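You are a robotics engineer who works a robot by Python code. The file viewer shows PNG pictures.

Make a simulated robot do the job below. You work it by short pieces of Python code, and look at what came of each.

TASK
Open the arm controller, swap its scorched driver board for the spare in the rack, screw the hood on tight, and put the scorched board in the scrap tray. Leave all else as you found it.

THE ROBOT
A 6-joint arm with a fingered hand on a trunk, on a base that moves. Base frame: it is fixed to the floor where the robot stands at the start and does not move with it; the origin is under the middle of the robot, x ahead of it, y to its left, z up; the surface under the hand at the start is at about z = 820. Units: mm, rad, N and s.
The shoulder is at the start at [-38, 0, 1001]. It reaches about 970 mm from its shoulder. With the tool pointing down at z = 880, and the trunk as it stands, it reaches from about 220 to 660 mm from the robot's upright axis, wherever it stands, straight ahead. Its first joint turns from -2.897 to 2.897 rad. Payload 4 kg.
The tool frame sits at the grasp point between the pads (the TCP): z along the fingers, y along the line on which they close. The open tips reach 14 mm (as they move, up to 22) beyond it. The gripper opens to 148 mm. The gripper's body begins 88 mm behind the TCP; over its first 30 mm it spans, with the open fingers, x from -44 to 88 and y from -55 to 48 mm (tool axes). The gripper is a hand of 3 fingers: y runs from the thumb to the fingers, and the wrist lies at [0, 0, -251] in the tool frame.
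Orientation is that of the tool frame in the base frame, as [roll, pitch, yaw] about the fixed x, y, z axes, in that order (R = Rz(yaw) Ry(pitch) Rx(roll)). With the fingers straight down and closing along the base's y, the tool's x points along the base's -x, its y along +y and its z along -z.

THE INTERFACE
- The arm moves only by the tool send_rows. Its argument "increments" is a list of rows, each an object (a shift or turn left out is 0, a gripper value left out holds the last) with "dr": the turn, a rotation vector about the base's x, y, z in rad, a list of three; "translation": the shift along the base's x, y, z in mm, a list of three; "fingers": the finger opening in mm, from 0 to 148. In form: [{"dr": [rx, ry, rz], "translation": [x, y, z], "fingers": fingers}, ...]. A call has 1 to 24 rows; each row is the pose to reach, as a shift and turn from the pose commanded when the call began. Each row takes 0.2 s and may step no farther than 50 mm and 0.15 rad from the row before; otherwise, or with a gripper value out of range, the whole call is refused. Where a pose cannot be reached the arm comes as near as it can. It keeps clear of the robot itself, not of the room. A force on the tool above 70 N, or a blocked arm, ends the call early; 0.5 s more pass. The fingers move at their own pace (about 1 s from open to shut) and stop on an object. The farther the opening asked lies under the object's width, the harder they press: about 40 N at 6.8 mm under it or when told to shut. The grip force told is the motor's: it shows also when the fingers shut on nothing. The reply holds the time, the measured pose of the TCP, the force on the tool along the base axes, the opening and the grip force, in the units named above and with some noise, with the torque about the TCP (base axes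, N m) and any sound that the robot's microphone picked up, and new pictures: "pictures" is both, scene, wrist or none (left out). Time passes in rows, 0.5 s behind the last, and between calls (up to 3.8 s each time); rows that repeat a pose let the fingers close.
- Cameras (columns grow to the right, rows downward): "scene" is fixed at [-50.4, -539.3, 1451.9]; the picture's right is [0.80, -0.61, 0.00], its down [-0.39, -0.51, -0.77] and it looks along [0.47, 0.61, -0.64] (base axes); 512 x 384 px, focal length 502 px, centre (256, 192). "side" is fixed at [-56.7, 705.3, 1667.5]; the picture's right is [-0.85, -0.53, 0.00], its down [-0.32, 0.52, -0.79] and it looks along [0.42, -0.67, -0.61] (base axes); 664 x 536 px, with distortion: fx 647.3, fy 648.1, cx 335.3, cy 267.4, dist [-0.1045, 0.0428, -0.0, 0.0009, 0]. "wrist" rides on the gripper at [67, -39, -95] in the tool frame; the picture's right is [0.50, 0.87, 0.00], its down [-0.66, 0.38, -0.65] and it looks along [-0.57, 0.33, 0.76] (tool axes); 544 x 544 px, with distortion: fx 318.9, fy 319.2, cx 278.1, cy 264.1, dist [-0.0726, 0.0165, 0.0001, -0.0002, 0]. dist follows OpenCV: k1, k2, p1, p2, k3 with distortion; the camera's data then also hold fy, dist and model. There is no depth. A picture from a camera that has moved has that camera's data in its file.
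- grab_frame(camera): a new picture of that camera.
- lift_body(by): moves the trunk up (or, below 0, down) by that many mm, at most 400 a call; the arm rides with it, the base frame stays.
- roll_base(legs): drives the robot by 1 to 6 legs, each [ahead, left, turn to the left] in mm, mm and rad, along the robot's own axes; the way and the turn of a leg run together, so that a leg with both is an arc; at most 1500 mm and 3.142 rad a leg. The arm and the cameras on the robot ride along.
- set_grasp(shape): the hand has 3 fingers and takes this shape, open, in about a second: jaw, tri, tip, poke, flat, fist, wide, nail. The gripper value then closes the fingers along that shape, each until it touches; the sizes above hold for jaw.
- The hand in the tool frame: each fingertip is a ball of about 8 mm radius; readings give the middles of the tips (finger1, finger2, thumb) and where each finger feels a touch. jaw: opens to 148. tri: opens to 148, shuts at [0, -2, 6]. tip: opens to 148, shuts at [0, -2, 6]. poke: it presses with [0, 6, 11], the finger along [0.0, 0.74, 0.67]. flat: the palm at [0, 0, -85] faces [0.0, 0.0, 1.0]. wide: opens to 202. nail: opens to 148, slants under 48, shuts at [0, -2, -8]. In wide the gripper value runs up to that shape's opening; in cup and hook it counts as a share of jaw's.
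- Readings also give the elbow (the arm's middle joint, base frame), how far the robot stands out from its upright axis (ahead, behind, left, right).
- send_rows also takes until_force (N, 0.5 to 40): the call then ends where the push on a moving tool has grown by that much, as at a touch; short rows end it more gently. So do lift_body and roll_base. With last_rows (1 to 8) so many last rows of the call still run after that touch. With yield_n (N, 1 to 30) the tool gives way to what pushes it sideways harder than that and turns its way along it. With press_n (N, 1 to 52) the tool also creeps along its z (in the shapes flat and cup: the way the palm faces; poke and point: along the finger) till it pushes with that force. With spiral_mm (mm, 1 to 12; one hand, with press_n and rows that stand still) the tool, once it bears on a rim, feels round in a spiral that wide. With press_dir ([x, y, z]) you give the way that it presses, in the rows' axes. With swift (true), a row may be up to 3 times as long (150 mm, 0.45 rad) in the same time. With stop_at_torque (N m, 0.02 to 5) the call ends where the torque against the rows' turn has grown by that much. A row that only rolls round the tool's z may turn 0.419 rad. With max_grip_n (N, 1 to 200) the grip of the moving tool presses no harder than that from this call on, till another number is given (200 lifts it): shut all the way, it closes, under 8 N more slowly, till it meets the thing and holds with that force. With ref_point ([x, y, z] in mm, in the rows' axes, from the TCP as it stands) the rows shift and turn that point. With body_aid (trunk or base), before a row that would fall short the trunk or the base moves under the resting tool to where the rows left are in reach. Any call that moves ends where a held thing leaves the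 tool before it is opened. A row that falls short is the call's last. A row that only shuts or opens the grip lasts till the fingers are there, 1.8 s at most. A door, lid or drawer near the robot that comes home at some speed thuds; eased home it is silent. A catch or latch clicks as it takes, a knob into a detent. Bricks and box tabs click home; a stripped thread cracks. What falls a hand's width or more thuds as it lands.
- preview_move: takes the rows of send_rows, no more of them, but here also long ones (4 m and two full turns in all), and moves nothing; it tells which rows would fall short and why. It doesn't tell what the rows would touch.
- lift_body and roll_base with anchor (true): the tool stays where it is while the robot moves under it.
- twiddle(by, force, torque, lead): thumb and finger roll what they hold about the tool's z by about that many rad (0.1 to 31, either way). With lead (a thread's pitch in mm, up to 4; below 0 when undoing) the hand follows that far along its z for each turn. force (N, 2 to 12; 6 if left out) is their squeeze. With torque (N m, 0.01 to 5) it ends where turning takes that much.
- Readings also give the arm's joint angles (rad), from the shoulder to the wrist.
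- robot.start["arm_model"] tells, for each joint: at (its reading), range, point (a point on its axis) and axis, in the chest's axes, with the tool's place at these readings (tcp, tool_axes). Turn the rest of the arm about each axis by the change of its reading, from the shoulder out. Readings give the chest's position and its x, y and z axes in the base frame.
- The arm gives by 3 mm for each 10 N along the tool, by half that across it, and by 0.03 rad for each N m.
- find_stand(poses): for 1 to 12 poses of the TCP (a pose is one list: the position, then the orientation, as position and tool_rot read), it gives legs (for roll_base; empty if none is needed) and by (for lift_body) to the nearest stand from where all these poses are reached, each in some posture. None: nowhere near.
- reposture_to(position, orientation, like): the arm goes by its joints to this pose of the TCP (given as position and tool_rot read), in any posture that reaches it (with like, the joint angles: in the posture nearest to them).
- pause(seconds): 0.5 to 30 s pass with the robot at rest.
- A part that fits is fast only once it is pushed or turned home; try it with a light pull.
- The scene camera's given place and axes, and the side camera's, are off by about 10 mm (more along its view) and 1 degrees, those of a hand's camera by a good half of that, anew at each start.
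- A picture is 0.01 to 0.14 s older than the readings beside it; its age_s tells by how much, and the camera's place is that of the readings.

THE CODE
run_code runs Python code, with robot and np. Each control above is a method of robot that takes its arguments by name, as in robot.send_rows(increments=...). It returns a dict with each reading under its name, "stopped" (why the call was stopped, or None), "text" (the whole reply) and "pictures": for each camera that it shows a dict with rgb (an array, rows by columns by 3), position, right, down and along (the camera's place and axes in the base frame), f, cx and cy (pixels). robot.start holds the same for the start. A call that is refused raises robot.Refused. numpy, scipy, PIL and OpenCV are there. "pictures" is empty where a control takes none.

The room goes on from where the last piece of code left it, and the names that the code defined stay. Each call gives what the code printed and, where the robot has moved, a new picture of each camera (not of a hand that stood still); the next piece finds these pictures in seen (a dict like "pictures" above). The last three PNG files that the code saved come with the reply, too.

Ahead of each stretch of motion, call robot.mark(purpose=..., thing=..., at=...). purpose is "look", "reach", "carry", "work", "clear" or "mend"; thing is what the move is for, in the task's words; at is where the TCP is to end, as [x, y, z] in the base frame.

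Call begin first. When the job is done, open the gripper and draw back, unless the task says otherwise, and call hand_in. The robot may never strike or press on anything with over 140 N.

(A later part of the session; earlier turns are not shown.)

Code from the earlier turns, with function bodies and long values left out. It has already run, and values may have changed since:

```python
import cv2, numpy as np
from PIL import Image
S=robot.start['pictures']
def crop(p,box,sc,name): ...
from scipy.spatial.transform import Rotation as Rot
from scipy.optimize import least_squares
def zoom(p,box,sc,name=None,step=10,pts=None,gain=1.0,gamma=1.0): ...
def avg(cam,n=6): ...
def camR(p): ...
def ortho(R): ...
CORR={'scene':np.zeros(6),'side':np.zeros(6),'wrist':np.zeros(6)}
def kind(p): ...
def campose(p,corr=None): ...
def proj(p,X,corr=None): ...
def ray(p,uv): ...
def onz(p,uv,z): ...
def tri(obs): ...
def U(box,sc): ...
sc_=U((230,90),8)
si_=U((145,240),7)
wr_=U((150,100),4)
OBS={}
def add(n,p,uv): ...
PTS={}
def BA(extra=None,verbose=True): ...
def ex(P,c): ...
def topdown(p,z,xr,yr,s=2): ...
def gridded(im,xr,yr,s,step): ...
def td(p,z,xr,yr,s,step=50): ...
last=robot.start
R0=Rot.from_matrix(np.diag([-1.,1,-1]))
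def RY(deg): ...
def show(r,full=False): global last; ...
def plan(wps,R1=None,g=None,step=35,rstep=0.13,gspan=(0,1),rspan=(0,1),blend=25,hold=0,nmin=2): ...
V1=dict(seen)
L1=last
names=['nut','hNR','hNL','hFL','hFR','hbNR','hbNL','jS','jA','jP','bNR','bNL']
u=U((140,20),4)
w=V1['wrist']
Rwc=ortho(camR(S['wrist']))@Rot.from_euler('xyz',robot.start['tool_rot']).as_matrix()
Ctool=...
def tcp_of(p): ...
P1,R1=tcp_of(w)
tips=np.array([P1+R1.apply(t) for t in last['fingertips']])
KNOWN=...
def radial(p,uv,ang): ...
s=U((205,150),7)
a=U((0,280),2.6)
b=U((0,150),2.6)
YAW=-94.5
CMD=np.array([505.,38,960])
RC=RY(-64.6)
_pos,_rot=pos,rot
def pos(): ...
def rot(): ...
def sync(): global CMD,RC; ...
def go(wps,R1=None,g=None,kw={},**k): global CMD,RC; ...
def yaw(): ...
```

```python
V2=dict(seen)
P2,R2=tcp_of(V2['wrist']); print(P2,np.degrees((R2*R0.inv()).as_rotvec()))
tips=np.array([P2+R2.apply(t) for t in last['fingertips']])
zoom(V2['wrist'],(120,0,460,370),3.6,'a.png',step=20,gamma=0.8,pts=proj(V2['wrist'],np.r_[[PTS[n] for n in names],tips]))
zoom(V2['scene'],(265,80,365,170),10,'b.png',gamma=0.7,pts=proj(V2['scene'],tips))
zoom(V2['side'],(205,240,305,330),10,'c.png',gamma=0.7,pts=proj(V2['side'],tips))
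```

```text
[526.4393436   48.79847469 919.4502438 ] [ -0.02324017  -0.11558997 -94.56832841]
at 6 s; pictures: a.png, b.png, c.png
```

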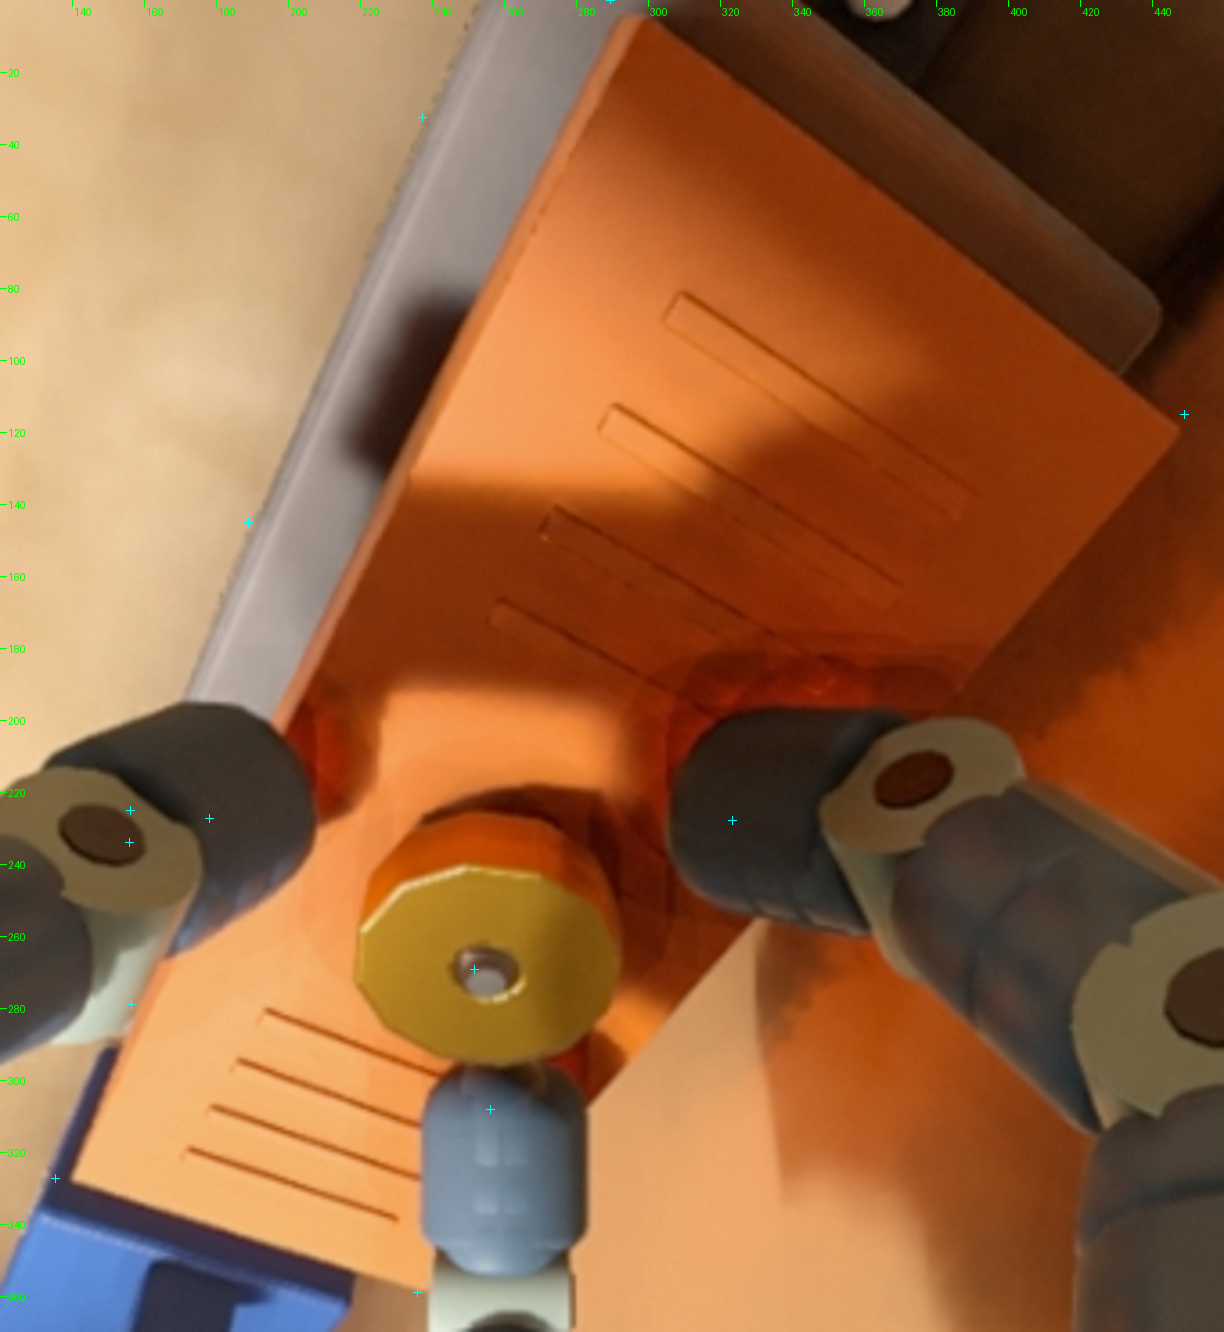

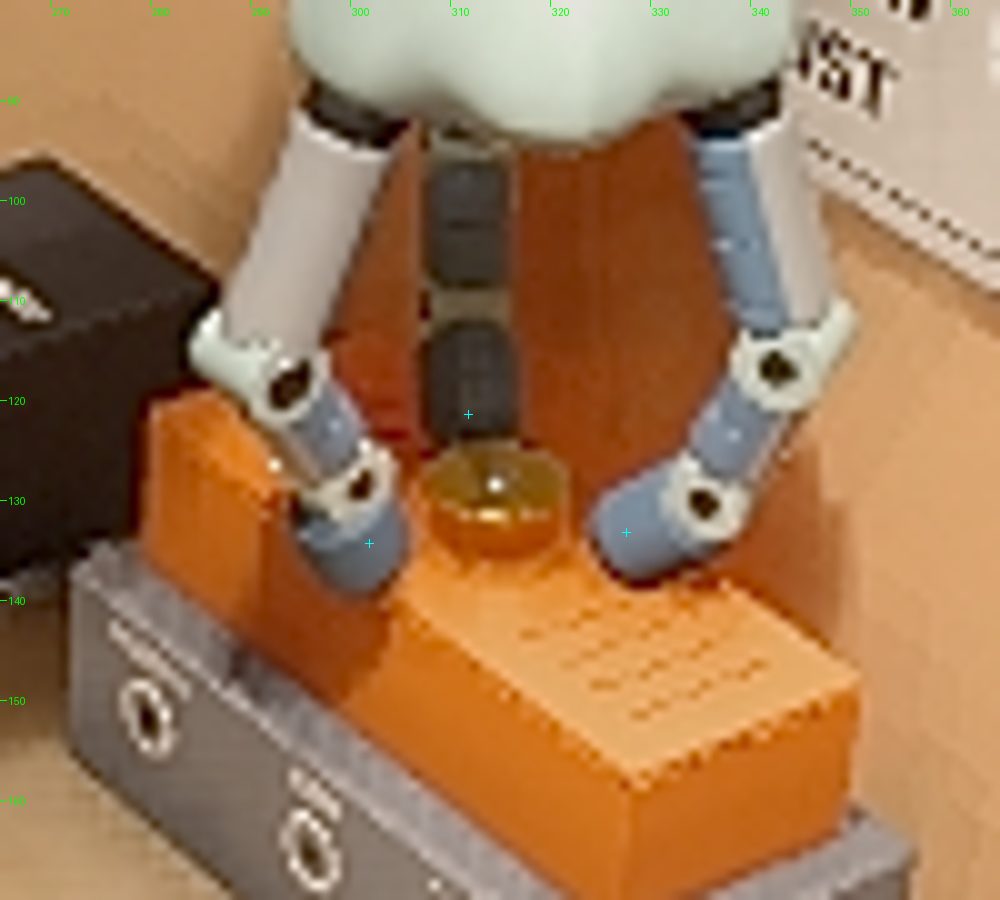

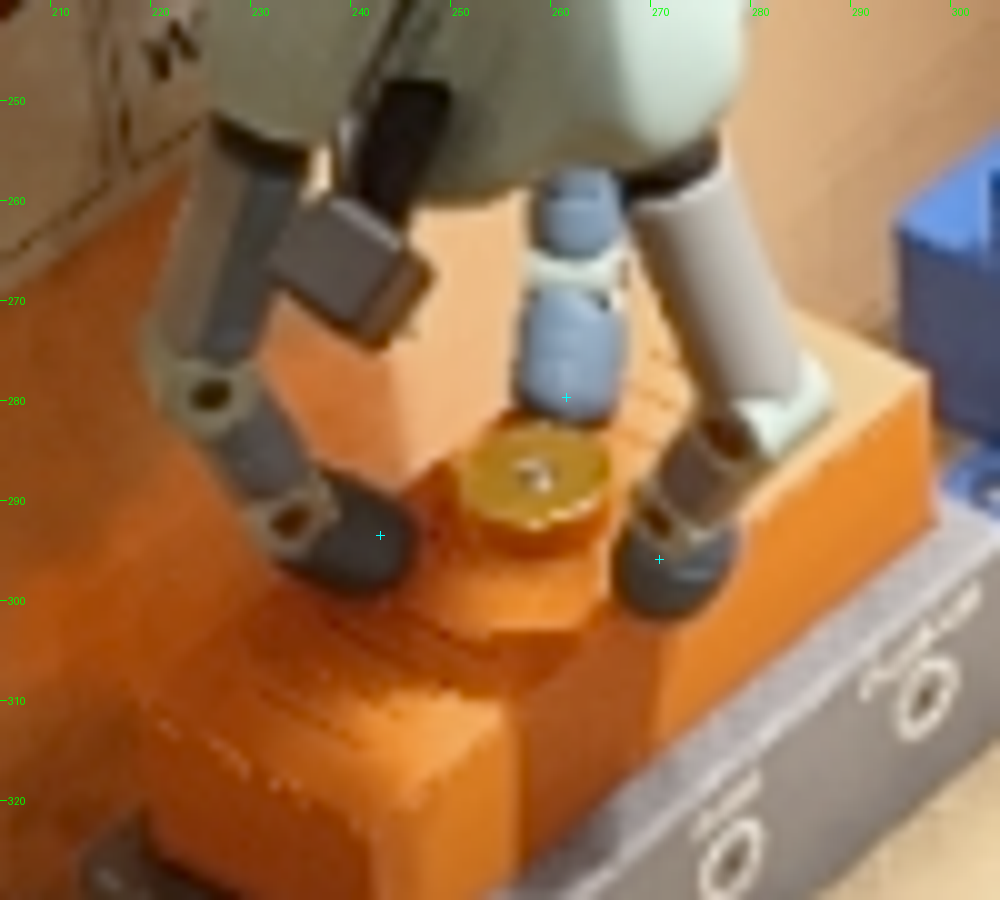

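```python
u=U((120,0),3.6)
for n,q in dict(nut=(488,969),hNL=(642,15),hFL=(1182,430),hNR=(70,1181),hbNL=(620,17)).items(): add(n,V2['wrist'],u(*q))
# louvre corners seen in all three wrist views
u1=U((140,20),4)
for n,(a,b,c) in dict(l1=((838,731),(1058,477),(684,291)),l2=((805,713),(972,519),(614,403)),l3=((768,692),(888,561),(555,506)),l5=((330,441),None,(187,1148)),l6=((380,470),(259,876),(210,1105)),l7=((425,498),(317,845),(237,1058)),l8=(None,(381,815),(266,1009))).items():
    if a: add(n,S['wrist'],wr_(*a))
    if b: add(n,V1['wrist'],u1(*b))
    if c: add(n,V2['wrist'],u(*c))
VIEWS=[]   # wrist views with their own small pose error
def regview(p,cmd=None,Rc=None,rd=None):
    p['dv']=np.zeros(6); P,R=tcp_of(p); p['P']=P; p['R']=R
    tg=[np.zeros(3)]
    if cmd is not None: tg.append(np.array(cmd)-P)
    if rd is not None: tg.append(np.array(rd)-P)
    p['prior']=np.r_[np.mean(tg,0),np.zeros(3) if Rc is None else 0.3*(Rc*R.inv()).as_rotvec()]
    p['dv']=p['prior'].copy(); VIEWS.append(p)
Ctool=np.array([67.,-39,-95])
regview(S['wrist'],None,None,robot.start['position']); regview(V1['wrist'],[505,38,960],RY(-64.6),L1['position']); regview(V2['wrist'],CMD+[0,0,.6],RC,last['position'])
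def campose(p,corr=None):
    c=(corr or CORR)[kind(p)]
    R=ortho(camR(p)); C=np.array(p['position'],float)
    if 'dv' in p:
        D=Rot.from_rotvec(p['dv'][3:]).as_matrix(); C=p['P']+p['dv'][:3]+D@(C-p['P']); R=R@D.T
    C=C+R.T@c[:3]
    return Rot.from_rotvec(c[3:]).as_matrix()@R, C
def toolpose(p): return p['P']+p['dv'][:3], Rot.from_rotvec(p['dv'][3:])*p['R']
def BA(extra=None,verbose=True):
    names=[n for n in OBS if len(OBS[n])>1]
    X0=np.array([PTS[n] if n in PTS else tri(OBS[n]) for n in names])
    ks=['scene','side','wrist']; nv=len(VIEWS)
    byv={}
    for i,n in enumerate(names):
        for p,uv in OBS[n]: byv.setdefault(id(p),[p,[],[]]); byv[id(p)][1].append(i); byv[id(p)][2].append(uv)
    def un(v):
        for i,p in enumerate(VIEWS): p['dv']=v[18+6*i:24+6*i].copy()
        return {k:v[6*i:6*i+6] for i,k in enumerate(ks)}, v[18+6*nv:].reshape(-1,3)
    def res(v):
        c,X=un(v); r=[]
        for k,s in zip(ks,(1,1,.6)):
            r+=list(c[k][:3]/(s*np.array([8,8,12])))+list(c[k][3:]/(s*0.014))
        for p in VIEWS: r+=list((p['dv']-p['prior'])/np.array([.6,.6,.6,.003,.003,.003]))
        for p,ii,uv in byv.values(): r+=list(((proj(p,X[ii],c)-np.array(uv))/0.5).ravel())
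        for p,uv,x,s in KNOWN:
            if kind(p)=='wrist': continue
            r+=list((proj(p,x,c)-uv)/s)
        if extra: r+=list(extra(dict(zip(names,X)),c))
        return np.array(r)
    v=np.concatenate([CORR[k] for k in ks]+[p['dv'] for p in VIEWS]+[X0.ravel()])
    r=least_squares(res,v,loss='soft_l1',x_scale='jac',max_nfev=25)
    c,X=un(r.x)
    for k in ks: CORR[k]=c[k].copy()
    for n,x in zip(names,X):
        PTS[n]=x
        if verbose is True or (verbose and n in verbose): print(n,x.round(1),[round(float(np.linalg.norm(proj(p,x)-uv)),1) for p,uv in OBS[n]])
    print({k:(c[k][:3].round(1),np.degrees(c[k][3:]).round(2)) for k in ks})
    for p in VIEWS: print('view',toolpose(p)[0].round(1),(p['dv']-p['prior'])[:3].round(1),np.degrees(p['dv'][3:]).round(2))
ex0=ex
def ex(P,c):
    r=ex0(P,c); r.append((P['hFR'][2]/2+P['hNL'][2]/2-905.8)/0.7)
    return r
BA(ex)
```

```text
nut [525.9  46.3 917.5] [0.4, 0.2, 0.5, 0.9, 0.2]
hNR [492.1 -26.6 904.8] [0.6, 0.3, 0.3, 0.2]
hNL [503.4 123.2 905.7] [0.7, 0.5, 0.3, 0.3, 0.1]
hFL [559.3 119.3 904.8] [0.3, 0.5, 0.5, 0.3, 0.1]
hFR [547.6 -30.3 905.4] [0.6, 0.8, 0.2, 0.3]
hbNR [492.8 -26.  868.9] [0.5, 0.2, 0.2]
hbNL [503.7 123.2 868.9] [0.5, 0.2, 0.3, 0.3, 0.1]
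jS [481.7  -5.6 846.6] [0.4, 0.1, 0.2, 0.1]
jA [485.8  49.5 846.8] [0.3, 0.3, 0.2, 0.2]
jP [490.  104.3 846.6] [0.5, 0.4, 0.1, 0.2]
bNR [480.4 -34.  820.2] [0.5, 0.2, 0.3, 1.2]
bNL [492.8 133.2 820.3] [0.1, 0.2, 0.1]
pj [494.2 230.7 846.8] [0.1, 0.4, 0.3]
pbNR [493.3 197.5 820.4] [0.2, 0.1, 0.2]
ptNL [497.9 262.5 877.3] [0.0, 0.4, 0.2]
ptFR [580.  190.5 875.9] [0.1, 0.1, 0.1]
gs [517.7 -50.5 824.5] [0.3, 0.1]
bs [520.9 -83.8 822.9] [0.1, 0.0]
r1 [ 180.7 -188.4  822.6] [0.1, 0.2]
r2 [ 131.2 -185.3  822.4] [0.1, 0.3]
r3 [ 176.4 -248.8  822.6] [0.1, 0.2]
rs [ 154.2 -216.7  832.6] [0.1, 0.1]
sptop [381.7   5.4 842.9] [0.3, 0.3, 0.1]
deg1 [580.8 -38.3 998.6] [0.1, 0.1, 0.4]
deg2 [ 581.   -38.6 1020.7] [0.1, 0.0]
ptr [593.8 116.1 994.2] [0.2, 0.4]
ptr2 [577.9 -77.2 994.2] [0.1, 0.3, 0.1]
l1 [515.1 108.8 904.3] [0.4, 0.2, 0.1]
l2 [513.9  98.7 905. ] [0.3, 0.2, 0.0]
l3 [513.3  88.6 904.8] [0.3, 0.3, 0.1]
l5 [505.5 -12.2 904.6] [0.3, 0.2]
l6 [506.3  -2.  904.7] [0.3, 0.5, 0.2]
l7 [507.3   7.7 904.2] [0.4, 0.2, 0.3]
l8 [508.   18.3 904.9] [0.1, 0.1]
{'scene': (array([-10.7,   9.7,  10.1]), array([ 0.26, -0.06, -0.49])), 'side': (array([-1.4, 11.5,  2.9]), array([0.57, 0.55, 0.3 ])), 'wrist': (array([ 4.7, -6.1,  6.2]), array([-0.46, -1.26,  0.16]))}
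view [ 464.3  -10.6 1007.6] [0.1 0.2 0.1] [0.01 0.08 0.05]
view [504.5  38.5 960.3] [-0.6  0.1 -0.4] [-0.04 -0.08 -0.07]
view [526.8  47.7 921.1] [ 0.1 -0.2  0.2] [0.05 0.01 0.01]
at 6 s; pictures: none, as the robot has not moved
```

```python
robot.mark(purpose='work',thing="the hood's thumb nut (undo)",at=[525.8,46.4,922])
go([[525.7,46.4,921.8]],None,None,nmin=1)
r=show(robot.twiddle(by=-0.7,force=10,lead=-1.0),True)
```

```text
rows 1
t 7.0 pos [527.6, 48.0, 923.3] rv [  0.   -0.2 -94.7] F [0.8, 0.0, 1.3] T [0.0, -0.03, 0.02] gap 40.6 gf 0.2 stop None
    {'fingertips': [[24.1, 15.3, 4.5], [-24.4, 15.3, 6.5], [-0.1, -29.7, 5.8]], 'touch': [[25.4, 13.1, 15.5], [-24.9, 11.4, 15.8], None], "joints allow a turn about the tool's z of": [2.793, -3.142]}
t: 14.1
position: [527.6, 47.6, 923.4]
tool_rot: [-3.14, 0.0, 2.189]
force: [-0.2, -0.3, 0.1]
mean force: [-0.25, 0.03, -0.73]
wrist_torque: [0.0, 0.01, 0.03]
finger_gap: 32.0
finger_force: 0.0
shape: tip
fingertips: [[20.5, 12.0, 5.8], [-20.7, 12.1, 5.3], [0.4, -24.0, 7.1]]
joint angles: [-0.091, 0.391, 0.0, 1.44, -0.019, 1.115, -0.52]
elbow: [201.4, 16.2, 1292.8]
trunk travel left (down, up): [-150.0, 167.0]
robot x, y, heading: [-0.7, 1.4, 0.005]
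stands out: [589.0, 316.0, 357.0, 260.0]
chest position: [-67.4, -0.1, 1006.4]
chest axes: [[0.9806, 0.0, -0.196], [0.0, 1.0, 0.0], [0.196, 0.0, 0.9806]]
fingers rolled: -0.698
strokes: 1
at 14 s; pictures: scene, wrist, side
```

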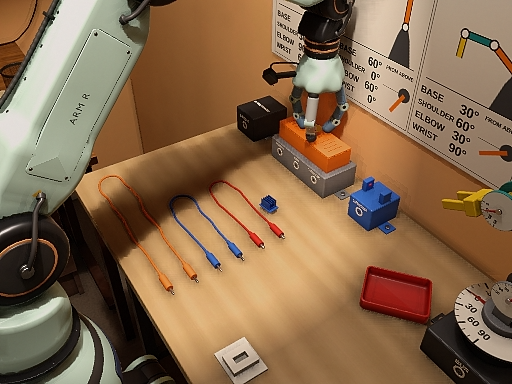

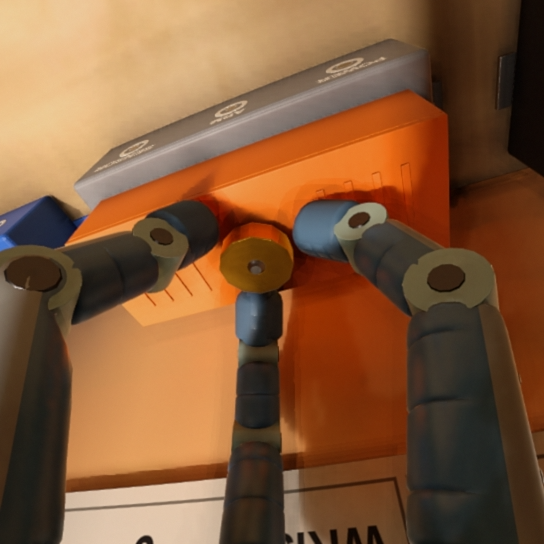

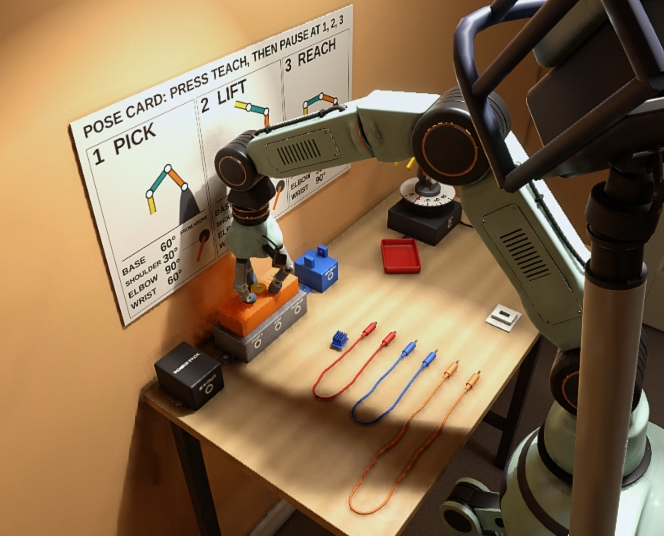

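```python
V3=dict(seen); sync()
regview(V3['wrist'],None,None,last['position'])
print(toolpose(V3['wrist'])[0])
def ring(c,r,n=12,a0=0): return np.array([[c[0]+r*np.cos(a0+2*np.pi*i/n),c[1]+r*np.sin(a0+2*np.pi*i/n),c[2]] for i in range(n)])
W=Image.new('RGB',(1500,1000))
for i,V in enumerate([S,V2,V3]):
    W.paste(td(V['wrist'],917.5,(501,551),(21,71),10,10),(500*i,0))
    W.paste(zoom(V['side'],(240,270,280,310),12.5),(500*i,500))
W.save('a.png')
zoom(V3['wrist'],(0,150,544,544),2.6,'b.png',step=20,gamma=0.8)
zoom(V3['scene'],(255,30,375,170),8,'c.png',gamma=0.7)
P,R=toolpose(V2['wrist'])
for a,b in [((463,276),(205+20.7,240+39.6)),((20,271),(205+73.1,240+44.0))]:
    X=tri([(V2['wrist'],np.array(a,float)),(V2['side'],np.array(b))]); q=R.inv().apply(X-P); print(q.round(1))
```

```text
[526.84086107  47.36867734 922.28664327]
[ 52.   22.  -38.4]
[  8.7 -58.2 -39.7]
at 14 s; pictures: a.png, b.png, c.png
```

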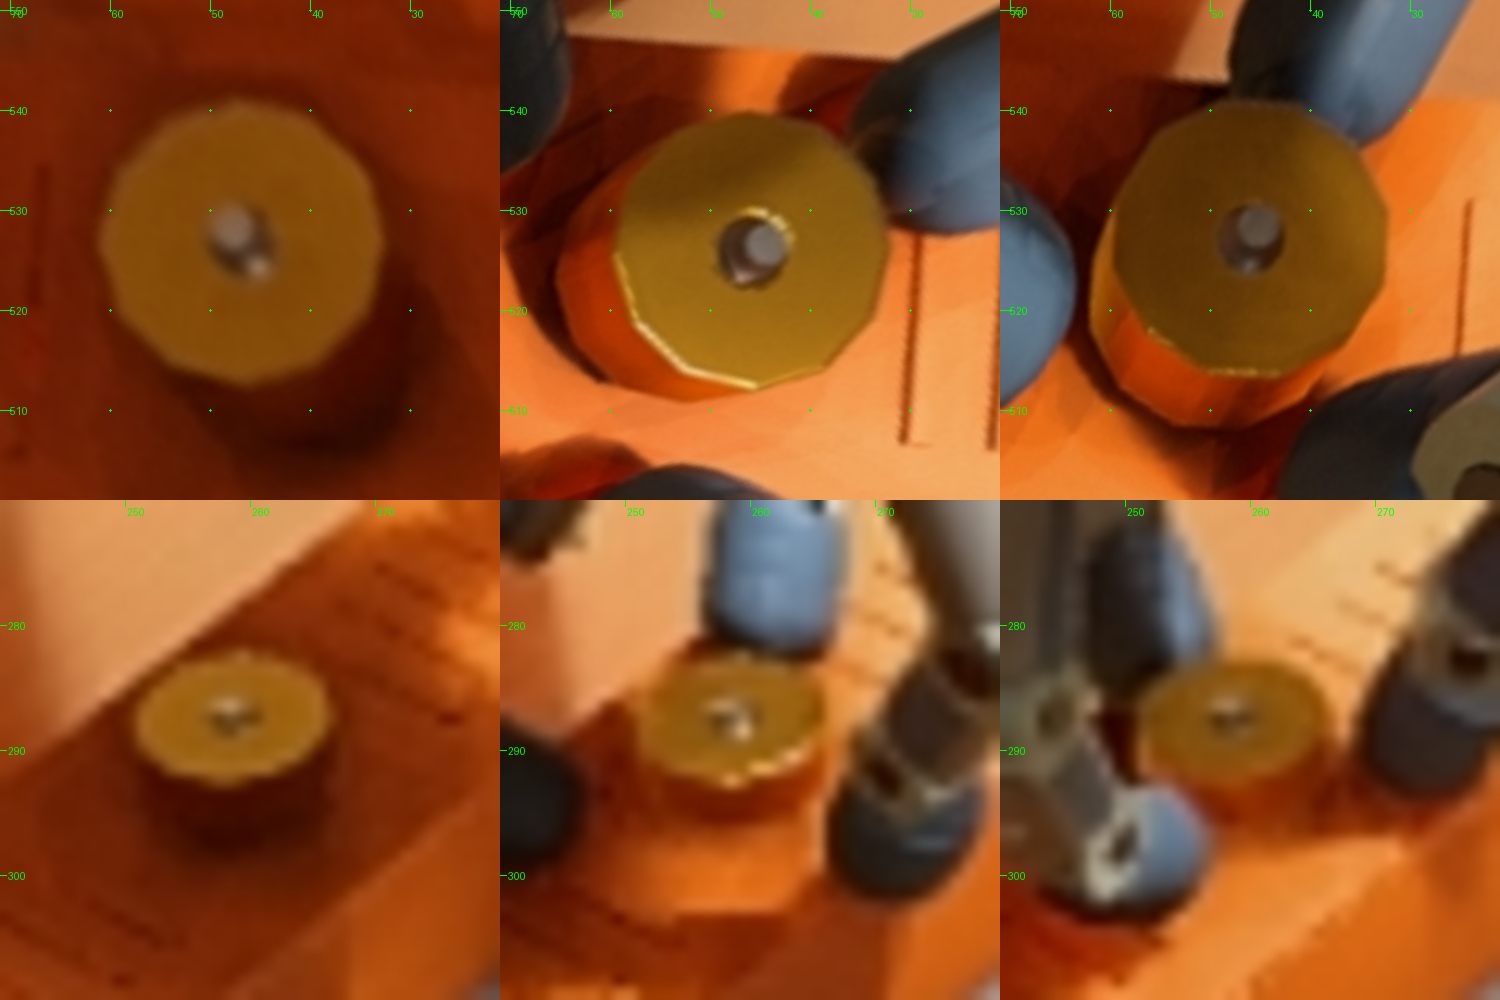

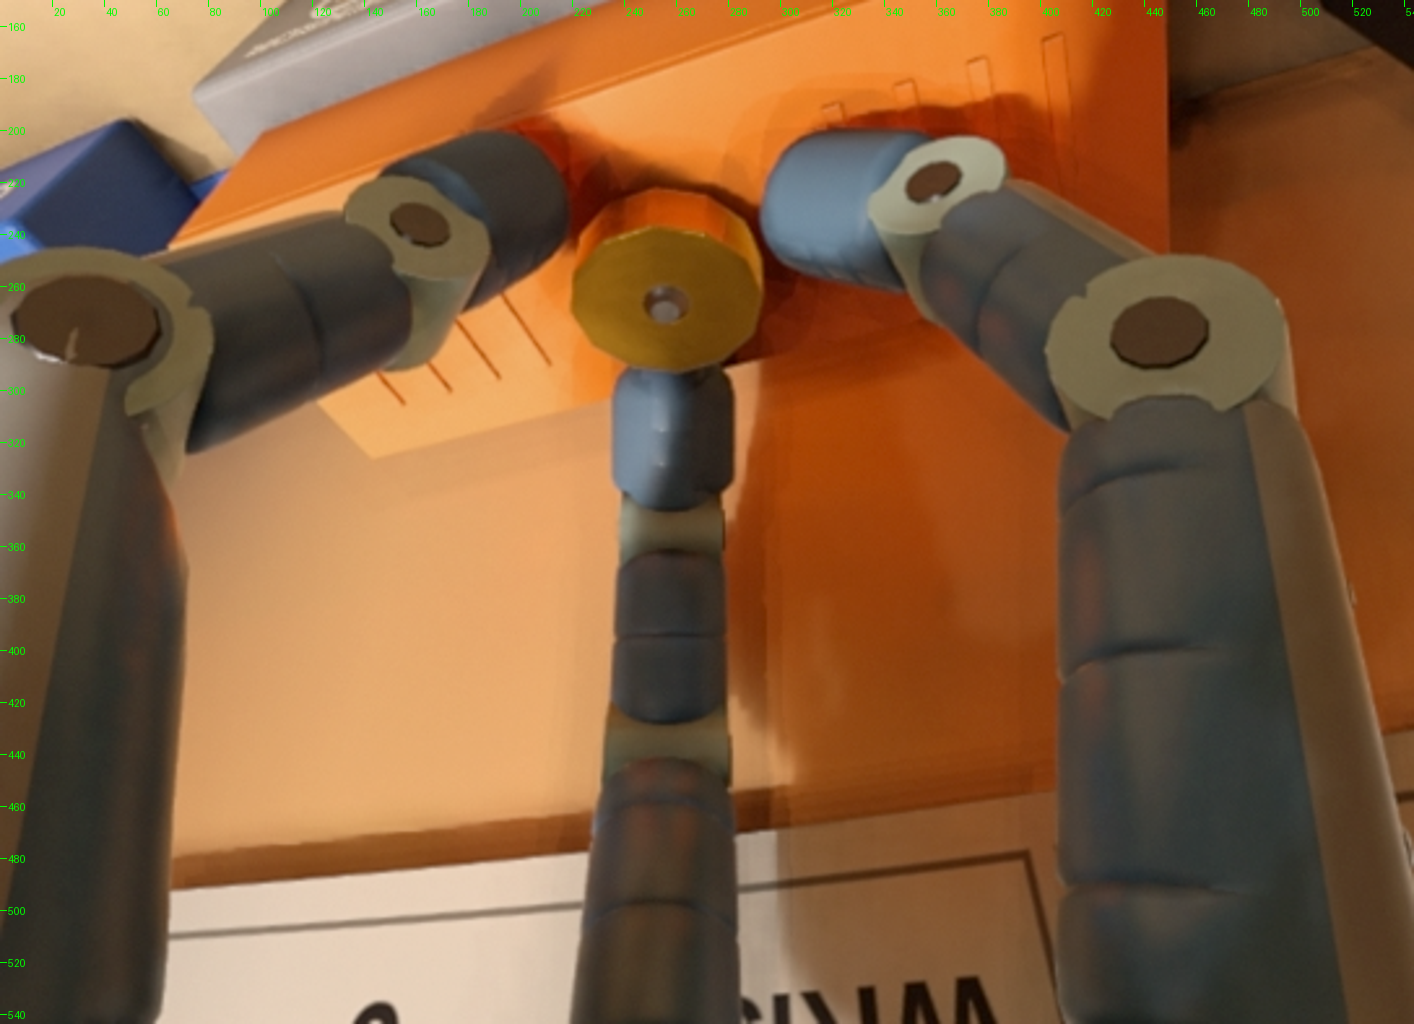

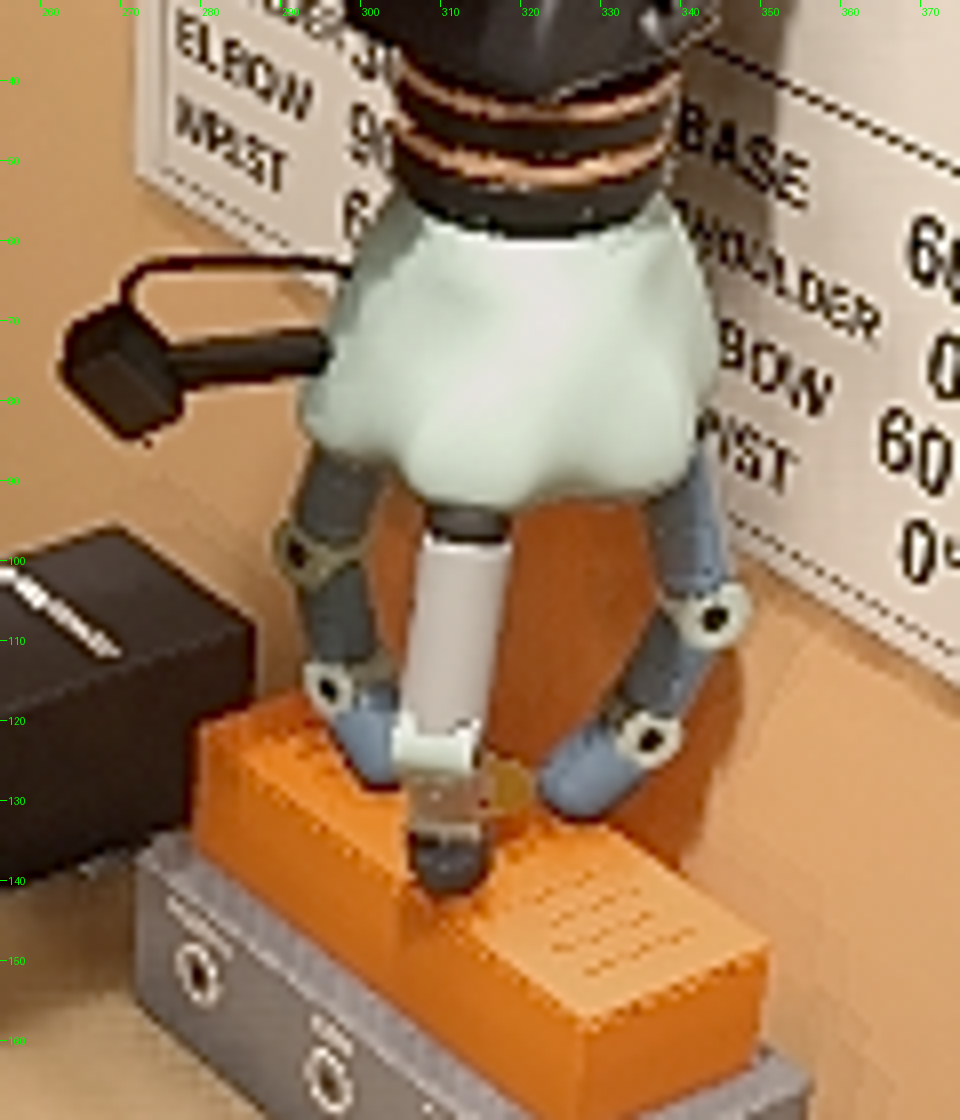

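```python
CMD=np.array([525.7,46.4,921.9]); RC=RY(-54.5); CY=-54.5
LO,HI=-130.5,-58.6
def rollrows(y0,y1,base,dz=0.,g=None):
    n=int(np.ceil(abs(y1-y0)/24.0-1e-6)); out=[]
    for i in range(1,n+1):
        r={'dr':[0,0,float(np.radians(y0+(y1-y0)*i/n-base))],'translation':[0,0,dz]}
        if g is not None: r['fingers']=g
        out.append(r)
    return out
def undo(n,endopen=True,grip=12,op=35):
    global CY,RC
    rows=[]; y=CY
    for k in range(n):
        rows+=rollrows(y,LO,CY,g=op)
        rows.append(dict(rows[-1],fingers=18))
        rows+=rollrows(LO,HI,CY,g=18); y=HI
        if k<n-1 or endopen: rows.append(dict(rows[-1],fingers=op))
    r=show(robot.send_rows(increments=rows,max_grip_n=grip))
    if not r['stopped']: CY=HI; RC=RY(CY)
    return r
r=undo(2,endopen=False); print(r['text'])
```

```text
t 20.4 pos [527.6, 47.8, 923.0] rv [ -0.    0.  -58.4] F [-2.0, -0.2, 0.4] T [0.0, 0.01, -0.04] gap 24.7 gf 11.9 stop None
    {'fingertips': [[16.0, 9.7, 4.7], [-17.4, 8.4, 5.7], [-0.4, -17.4, 4.8]], 'touch': [[10.3, 7.8, 5.2], [-12.5, 6.4, 6.2], [-0.5, -13.4, 5.0]], "joints allow a turn about the tool's z of": [3.316, -2.443]}
t: 20.4
position: [527.6, 47.8, 923.0]
tool_rot: [-3.141, 0.0, 2.122]
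force: [-2.0, -0.2, 0.4]
wrist_torque: [0.0, 0.01, -0.04]
finger_gap: 24.7
finger_force: 11.9
shape: tip
fingertips: [[16.0, 9.7, 4.7], [-17.4, 8.4, 5.7], [-0.4, -17.4, 4.8]]
touch: [[10.3, 7.8, 5.2], [-12.5, 6.4, 6.2], [-0.5, -13.4, 5.0]]
joint angles: [-0.091, 0.391, 0.0, 1.44, -0.019, 1.115, -0.456]
elbow: [201.4, 16.2, 1292.8]
joints allow a turn about the tool's z of: [3.316, -2.443]
trunk travel left (down, up): [-150.0, 167.0]
robot x, y, heading: [-0.7, 1.4, 0.005]
stands out: [584.0, 316.0, 357.0, 260.0]
chest position: [-67.4, -0.1, 1006.4]
chest axes: [[0.9806, 0.0, -0.1961], [0.0, 1.0, 0.0], [0.1961, 0.0, 0.9806]]
at 20 s; pictures: scene, wrist, side
```

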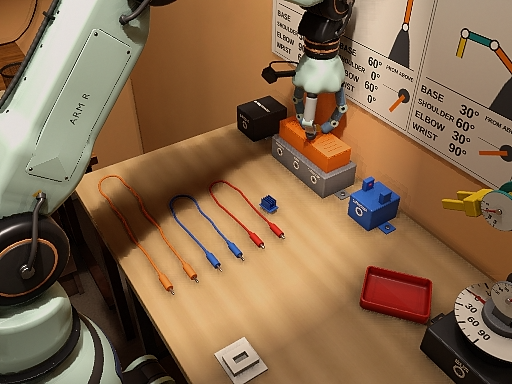

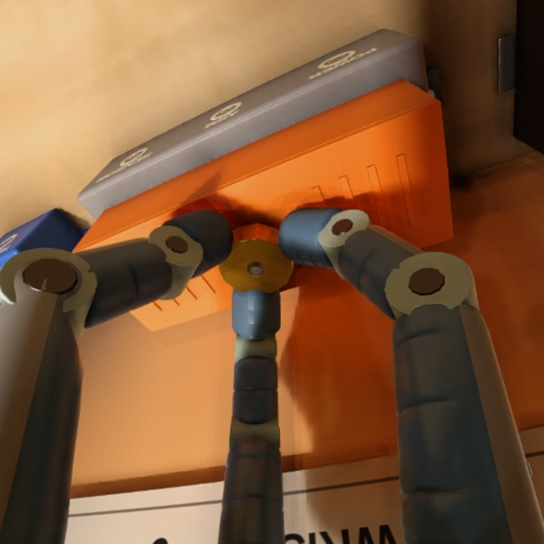

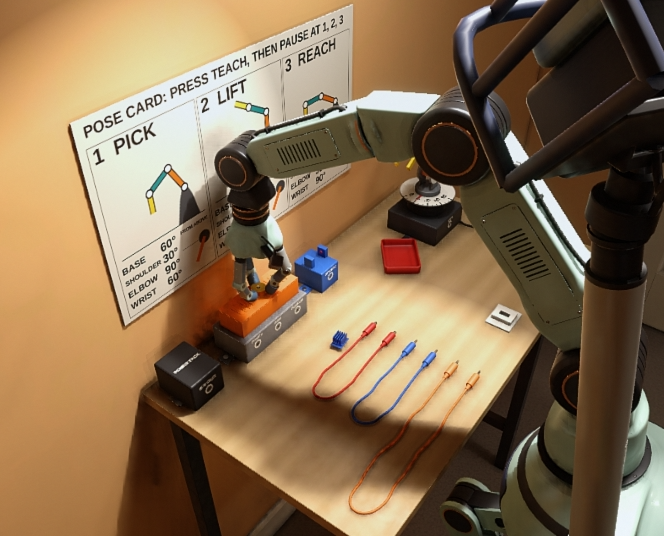

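```python
V4=dict(seen)
def nutcmp(Vs,name='a.png'):
    W=Image.new('RGB',(500*len(Vs),1000))
    for i,V in enumerate(Vs):
        W.paste(zoom(V['wrist'],(205,210,305,310),5,gamma=0.7),(500*i,0))
        W.paste(zoom(V['side'],(240,265,280,305),12.5),(500*i,500))
    W.save(name)
nutcmp([V2,V3,V4])
print(tcp_of(V4['wrist'])[0],tcp_of(V3['wrist'])[0])
```

```text
[526.26262449  48.09382346 922.48489225] [526.08172214  47.13735467 921.17328653]
at 20 s; pictures: a.png
```

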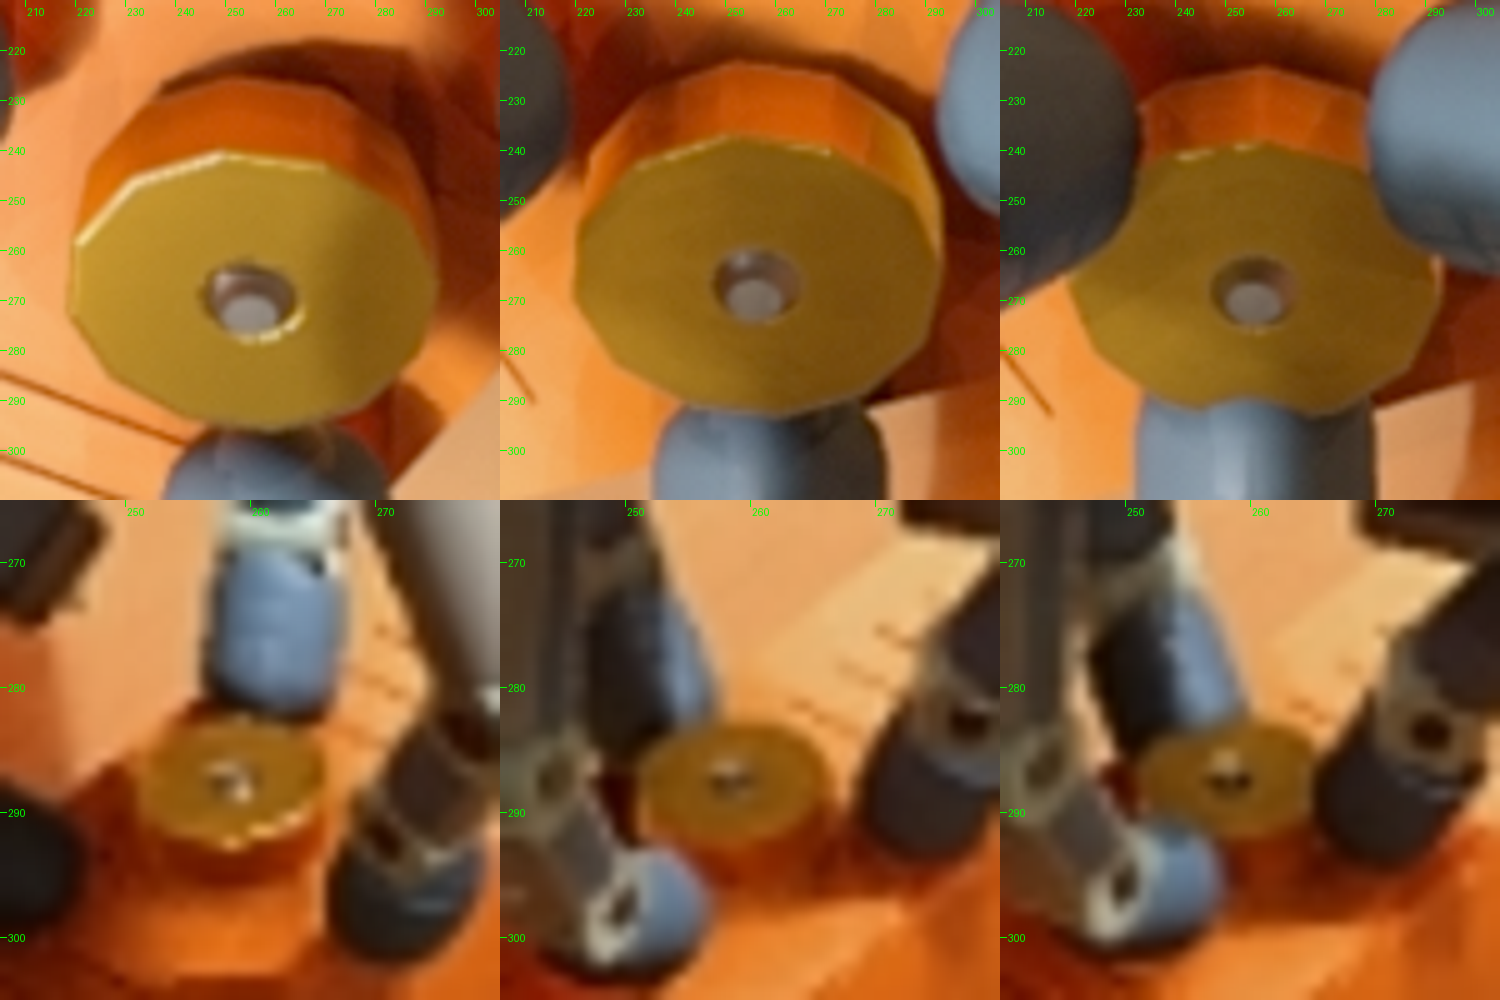

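```python
TURN=40+144; ZB=921.9; PITCH=2.0
def zrows(rows,z0,z1):
    for i,r in enumerate(rows): r['translation']=[0,0,float(z0+(z1-z0)*(i+1)/len(rows))]
    return rows
def stroke(pull=1.2,op=35,grip=12):
    global CY,RC,TURN,CMD
    zn=max(921.9,ZB-0.6+PITCH*TURN/360)-CMD[2]; zt=zn+PITCH*0.2+pull
    rows=[{'fingers':op}]
    rows+=zrows(rollrows(CY,LO,CY,g=op),0,zn)
    rows.append(dict(rows[-1],fingers=18))
    rows+=zrows(rollrows(LO,HI,CY,g=18),zn,zt)
    rows+=[dict(rows[-1]),dict(rows[-1])]
    r=robot.send_rows(increments=rows,max_grip_n=grip)
    global last; last=r
    if not r['stopped']: CY=HI; RC=RY(CY); TURN+=72; CMD[2]+=zt
    print(TURN,'cmd z',CMD[2].round(1),r['position'],'F',r.get('mean force'),r['force'],'T',r['wrist_torque'][2],'gap',r['finger_gap'],'touch',r.get('touch'),r['stopped'],r.get('sound'),[k for k in r if 'sound' in k or 'hear' in k])
    return r
for i in range(3):
    r=stroke()
    if r['stopped'] or r['mean force'][2]>-1.2: break
```

```text
256 cmd z 923.9 [526.6, 44.9, 922.3] F [-0.88, -3.33, -3.02] [0.0, -2.9, -2.8] T -0.04 gap 23.4 touch [[11.0, 6.0, 4.9], [-11.5, 6.7, 5.2], [0.6, -13.3, 5.2]] None None []
328 cmd z 924.3 [525.6, 46.9, 923.3] F [-1.29, -0.93, -2.98] [-0.2, 0.5, -3.9] T -0.03 gap 25.7 touch [[10.6, 7.8, 5.1], [-12.9, 6.3, 5.6], [-1.2, -13.4, 4.9]] None None []
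400 cmd z 924.7 [525.4, 46.6, 923.5] F [-0.52, -1.06, -2.93] [-1.3, -0.7, -3.0] T -0.05 gap 23.5 touch [[10.9, 6.3, 6.0], [-12.1, 7.0, 4.9], [1.4, -13.4, 4.8]] None None []
at 32 s; pictures: scene, wrist, side
```

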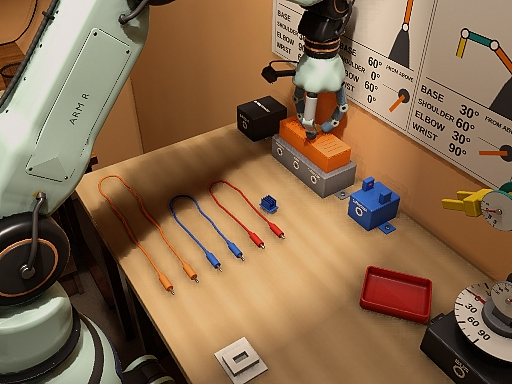

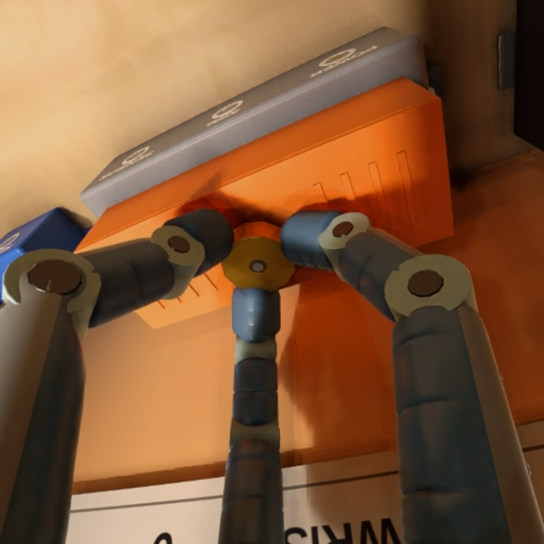

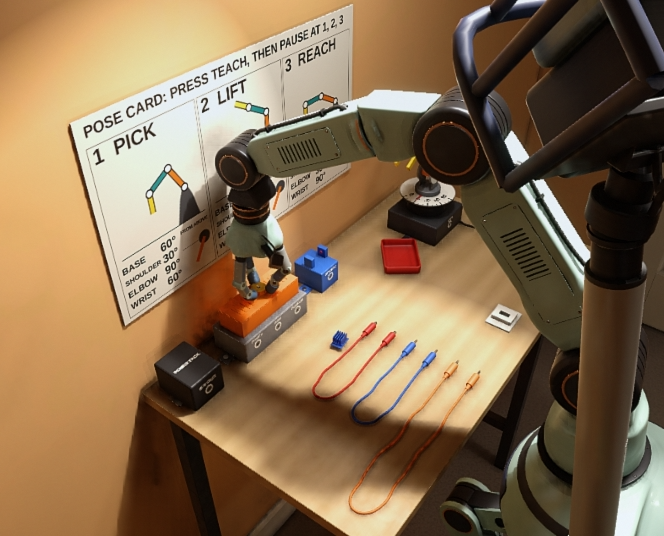

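```python
V5=dict(seen)
nutcmp([V3,V4,V5])
W=Image.new('RGB',(1500,1300))
W.paste(zoom(V4['wrist'],(100,70,475,232),4,step=20),(0,0)); W.paste(zoom(V5['wrist'],(100,70,475,232),4,step=20),(0,650)); W.save('b.png')
def track(pa,pb,uv,h=9,s=14):
    a=cv2.cvtColor(pa['rgb'],cv2.COLOR_RGB2GRAY).astype(np.float32); b=cv2.cvtColor(pb['rgb'],cv2.COLOR_RGB2GRAY).astype(np.float32)
    t=cv2.getRectSubPix(a,(2*h+1,2*h+1),(uv[0]-.5,uv[1]-.5)); w=cv2.getRectSubPix(b,(2*(h+s)+1,2*(h+s)+1),(uv[0]-.5,uv[1]-.5))
    k=4; t=cv2.resize(t,None,fx=k,fy=k,interpolation=cv2.INTER_CUBIC); w=cv2.resize(w,None,fx=k,fy=k,interpolation=cv2.INTER_CUBIC)
    m=cv2.matchTemplate(w,t,cv2.TM_CCOEFF_NORMED); _,v,_,l=cv2.minMaxLoc(m)
    return np.array(l)/k-s, round(v,2)
for n,uv in dict(dome=(255.5,268),hFL=(453,240),hNL=(441,101),l1=(402,156),hFR=(150,331),jack=(337,60),l3=(345,178)).items(): print(n,track(V4['wrist'],V5['wrist'],uv))
```

```text
dome (array([ 2. , -2.5]), 0.85)
hFL (array([ 0.5 , -3.25]), 0.98)
hNL (array([ 0.5, -3. ]), 0.99)
l1 (array([ 0.75, -2.75]), 0.98)
hFR (array([ 2.75, -2.75]), 1.0)
jack (array([ 0.75, -2.  ]), 0.98)
l3 (array([ 1.25, -2.75]), 0.97)
at 32 s; pictures: a.png, b.png
```

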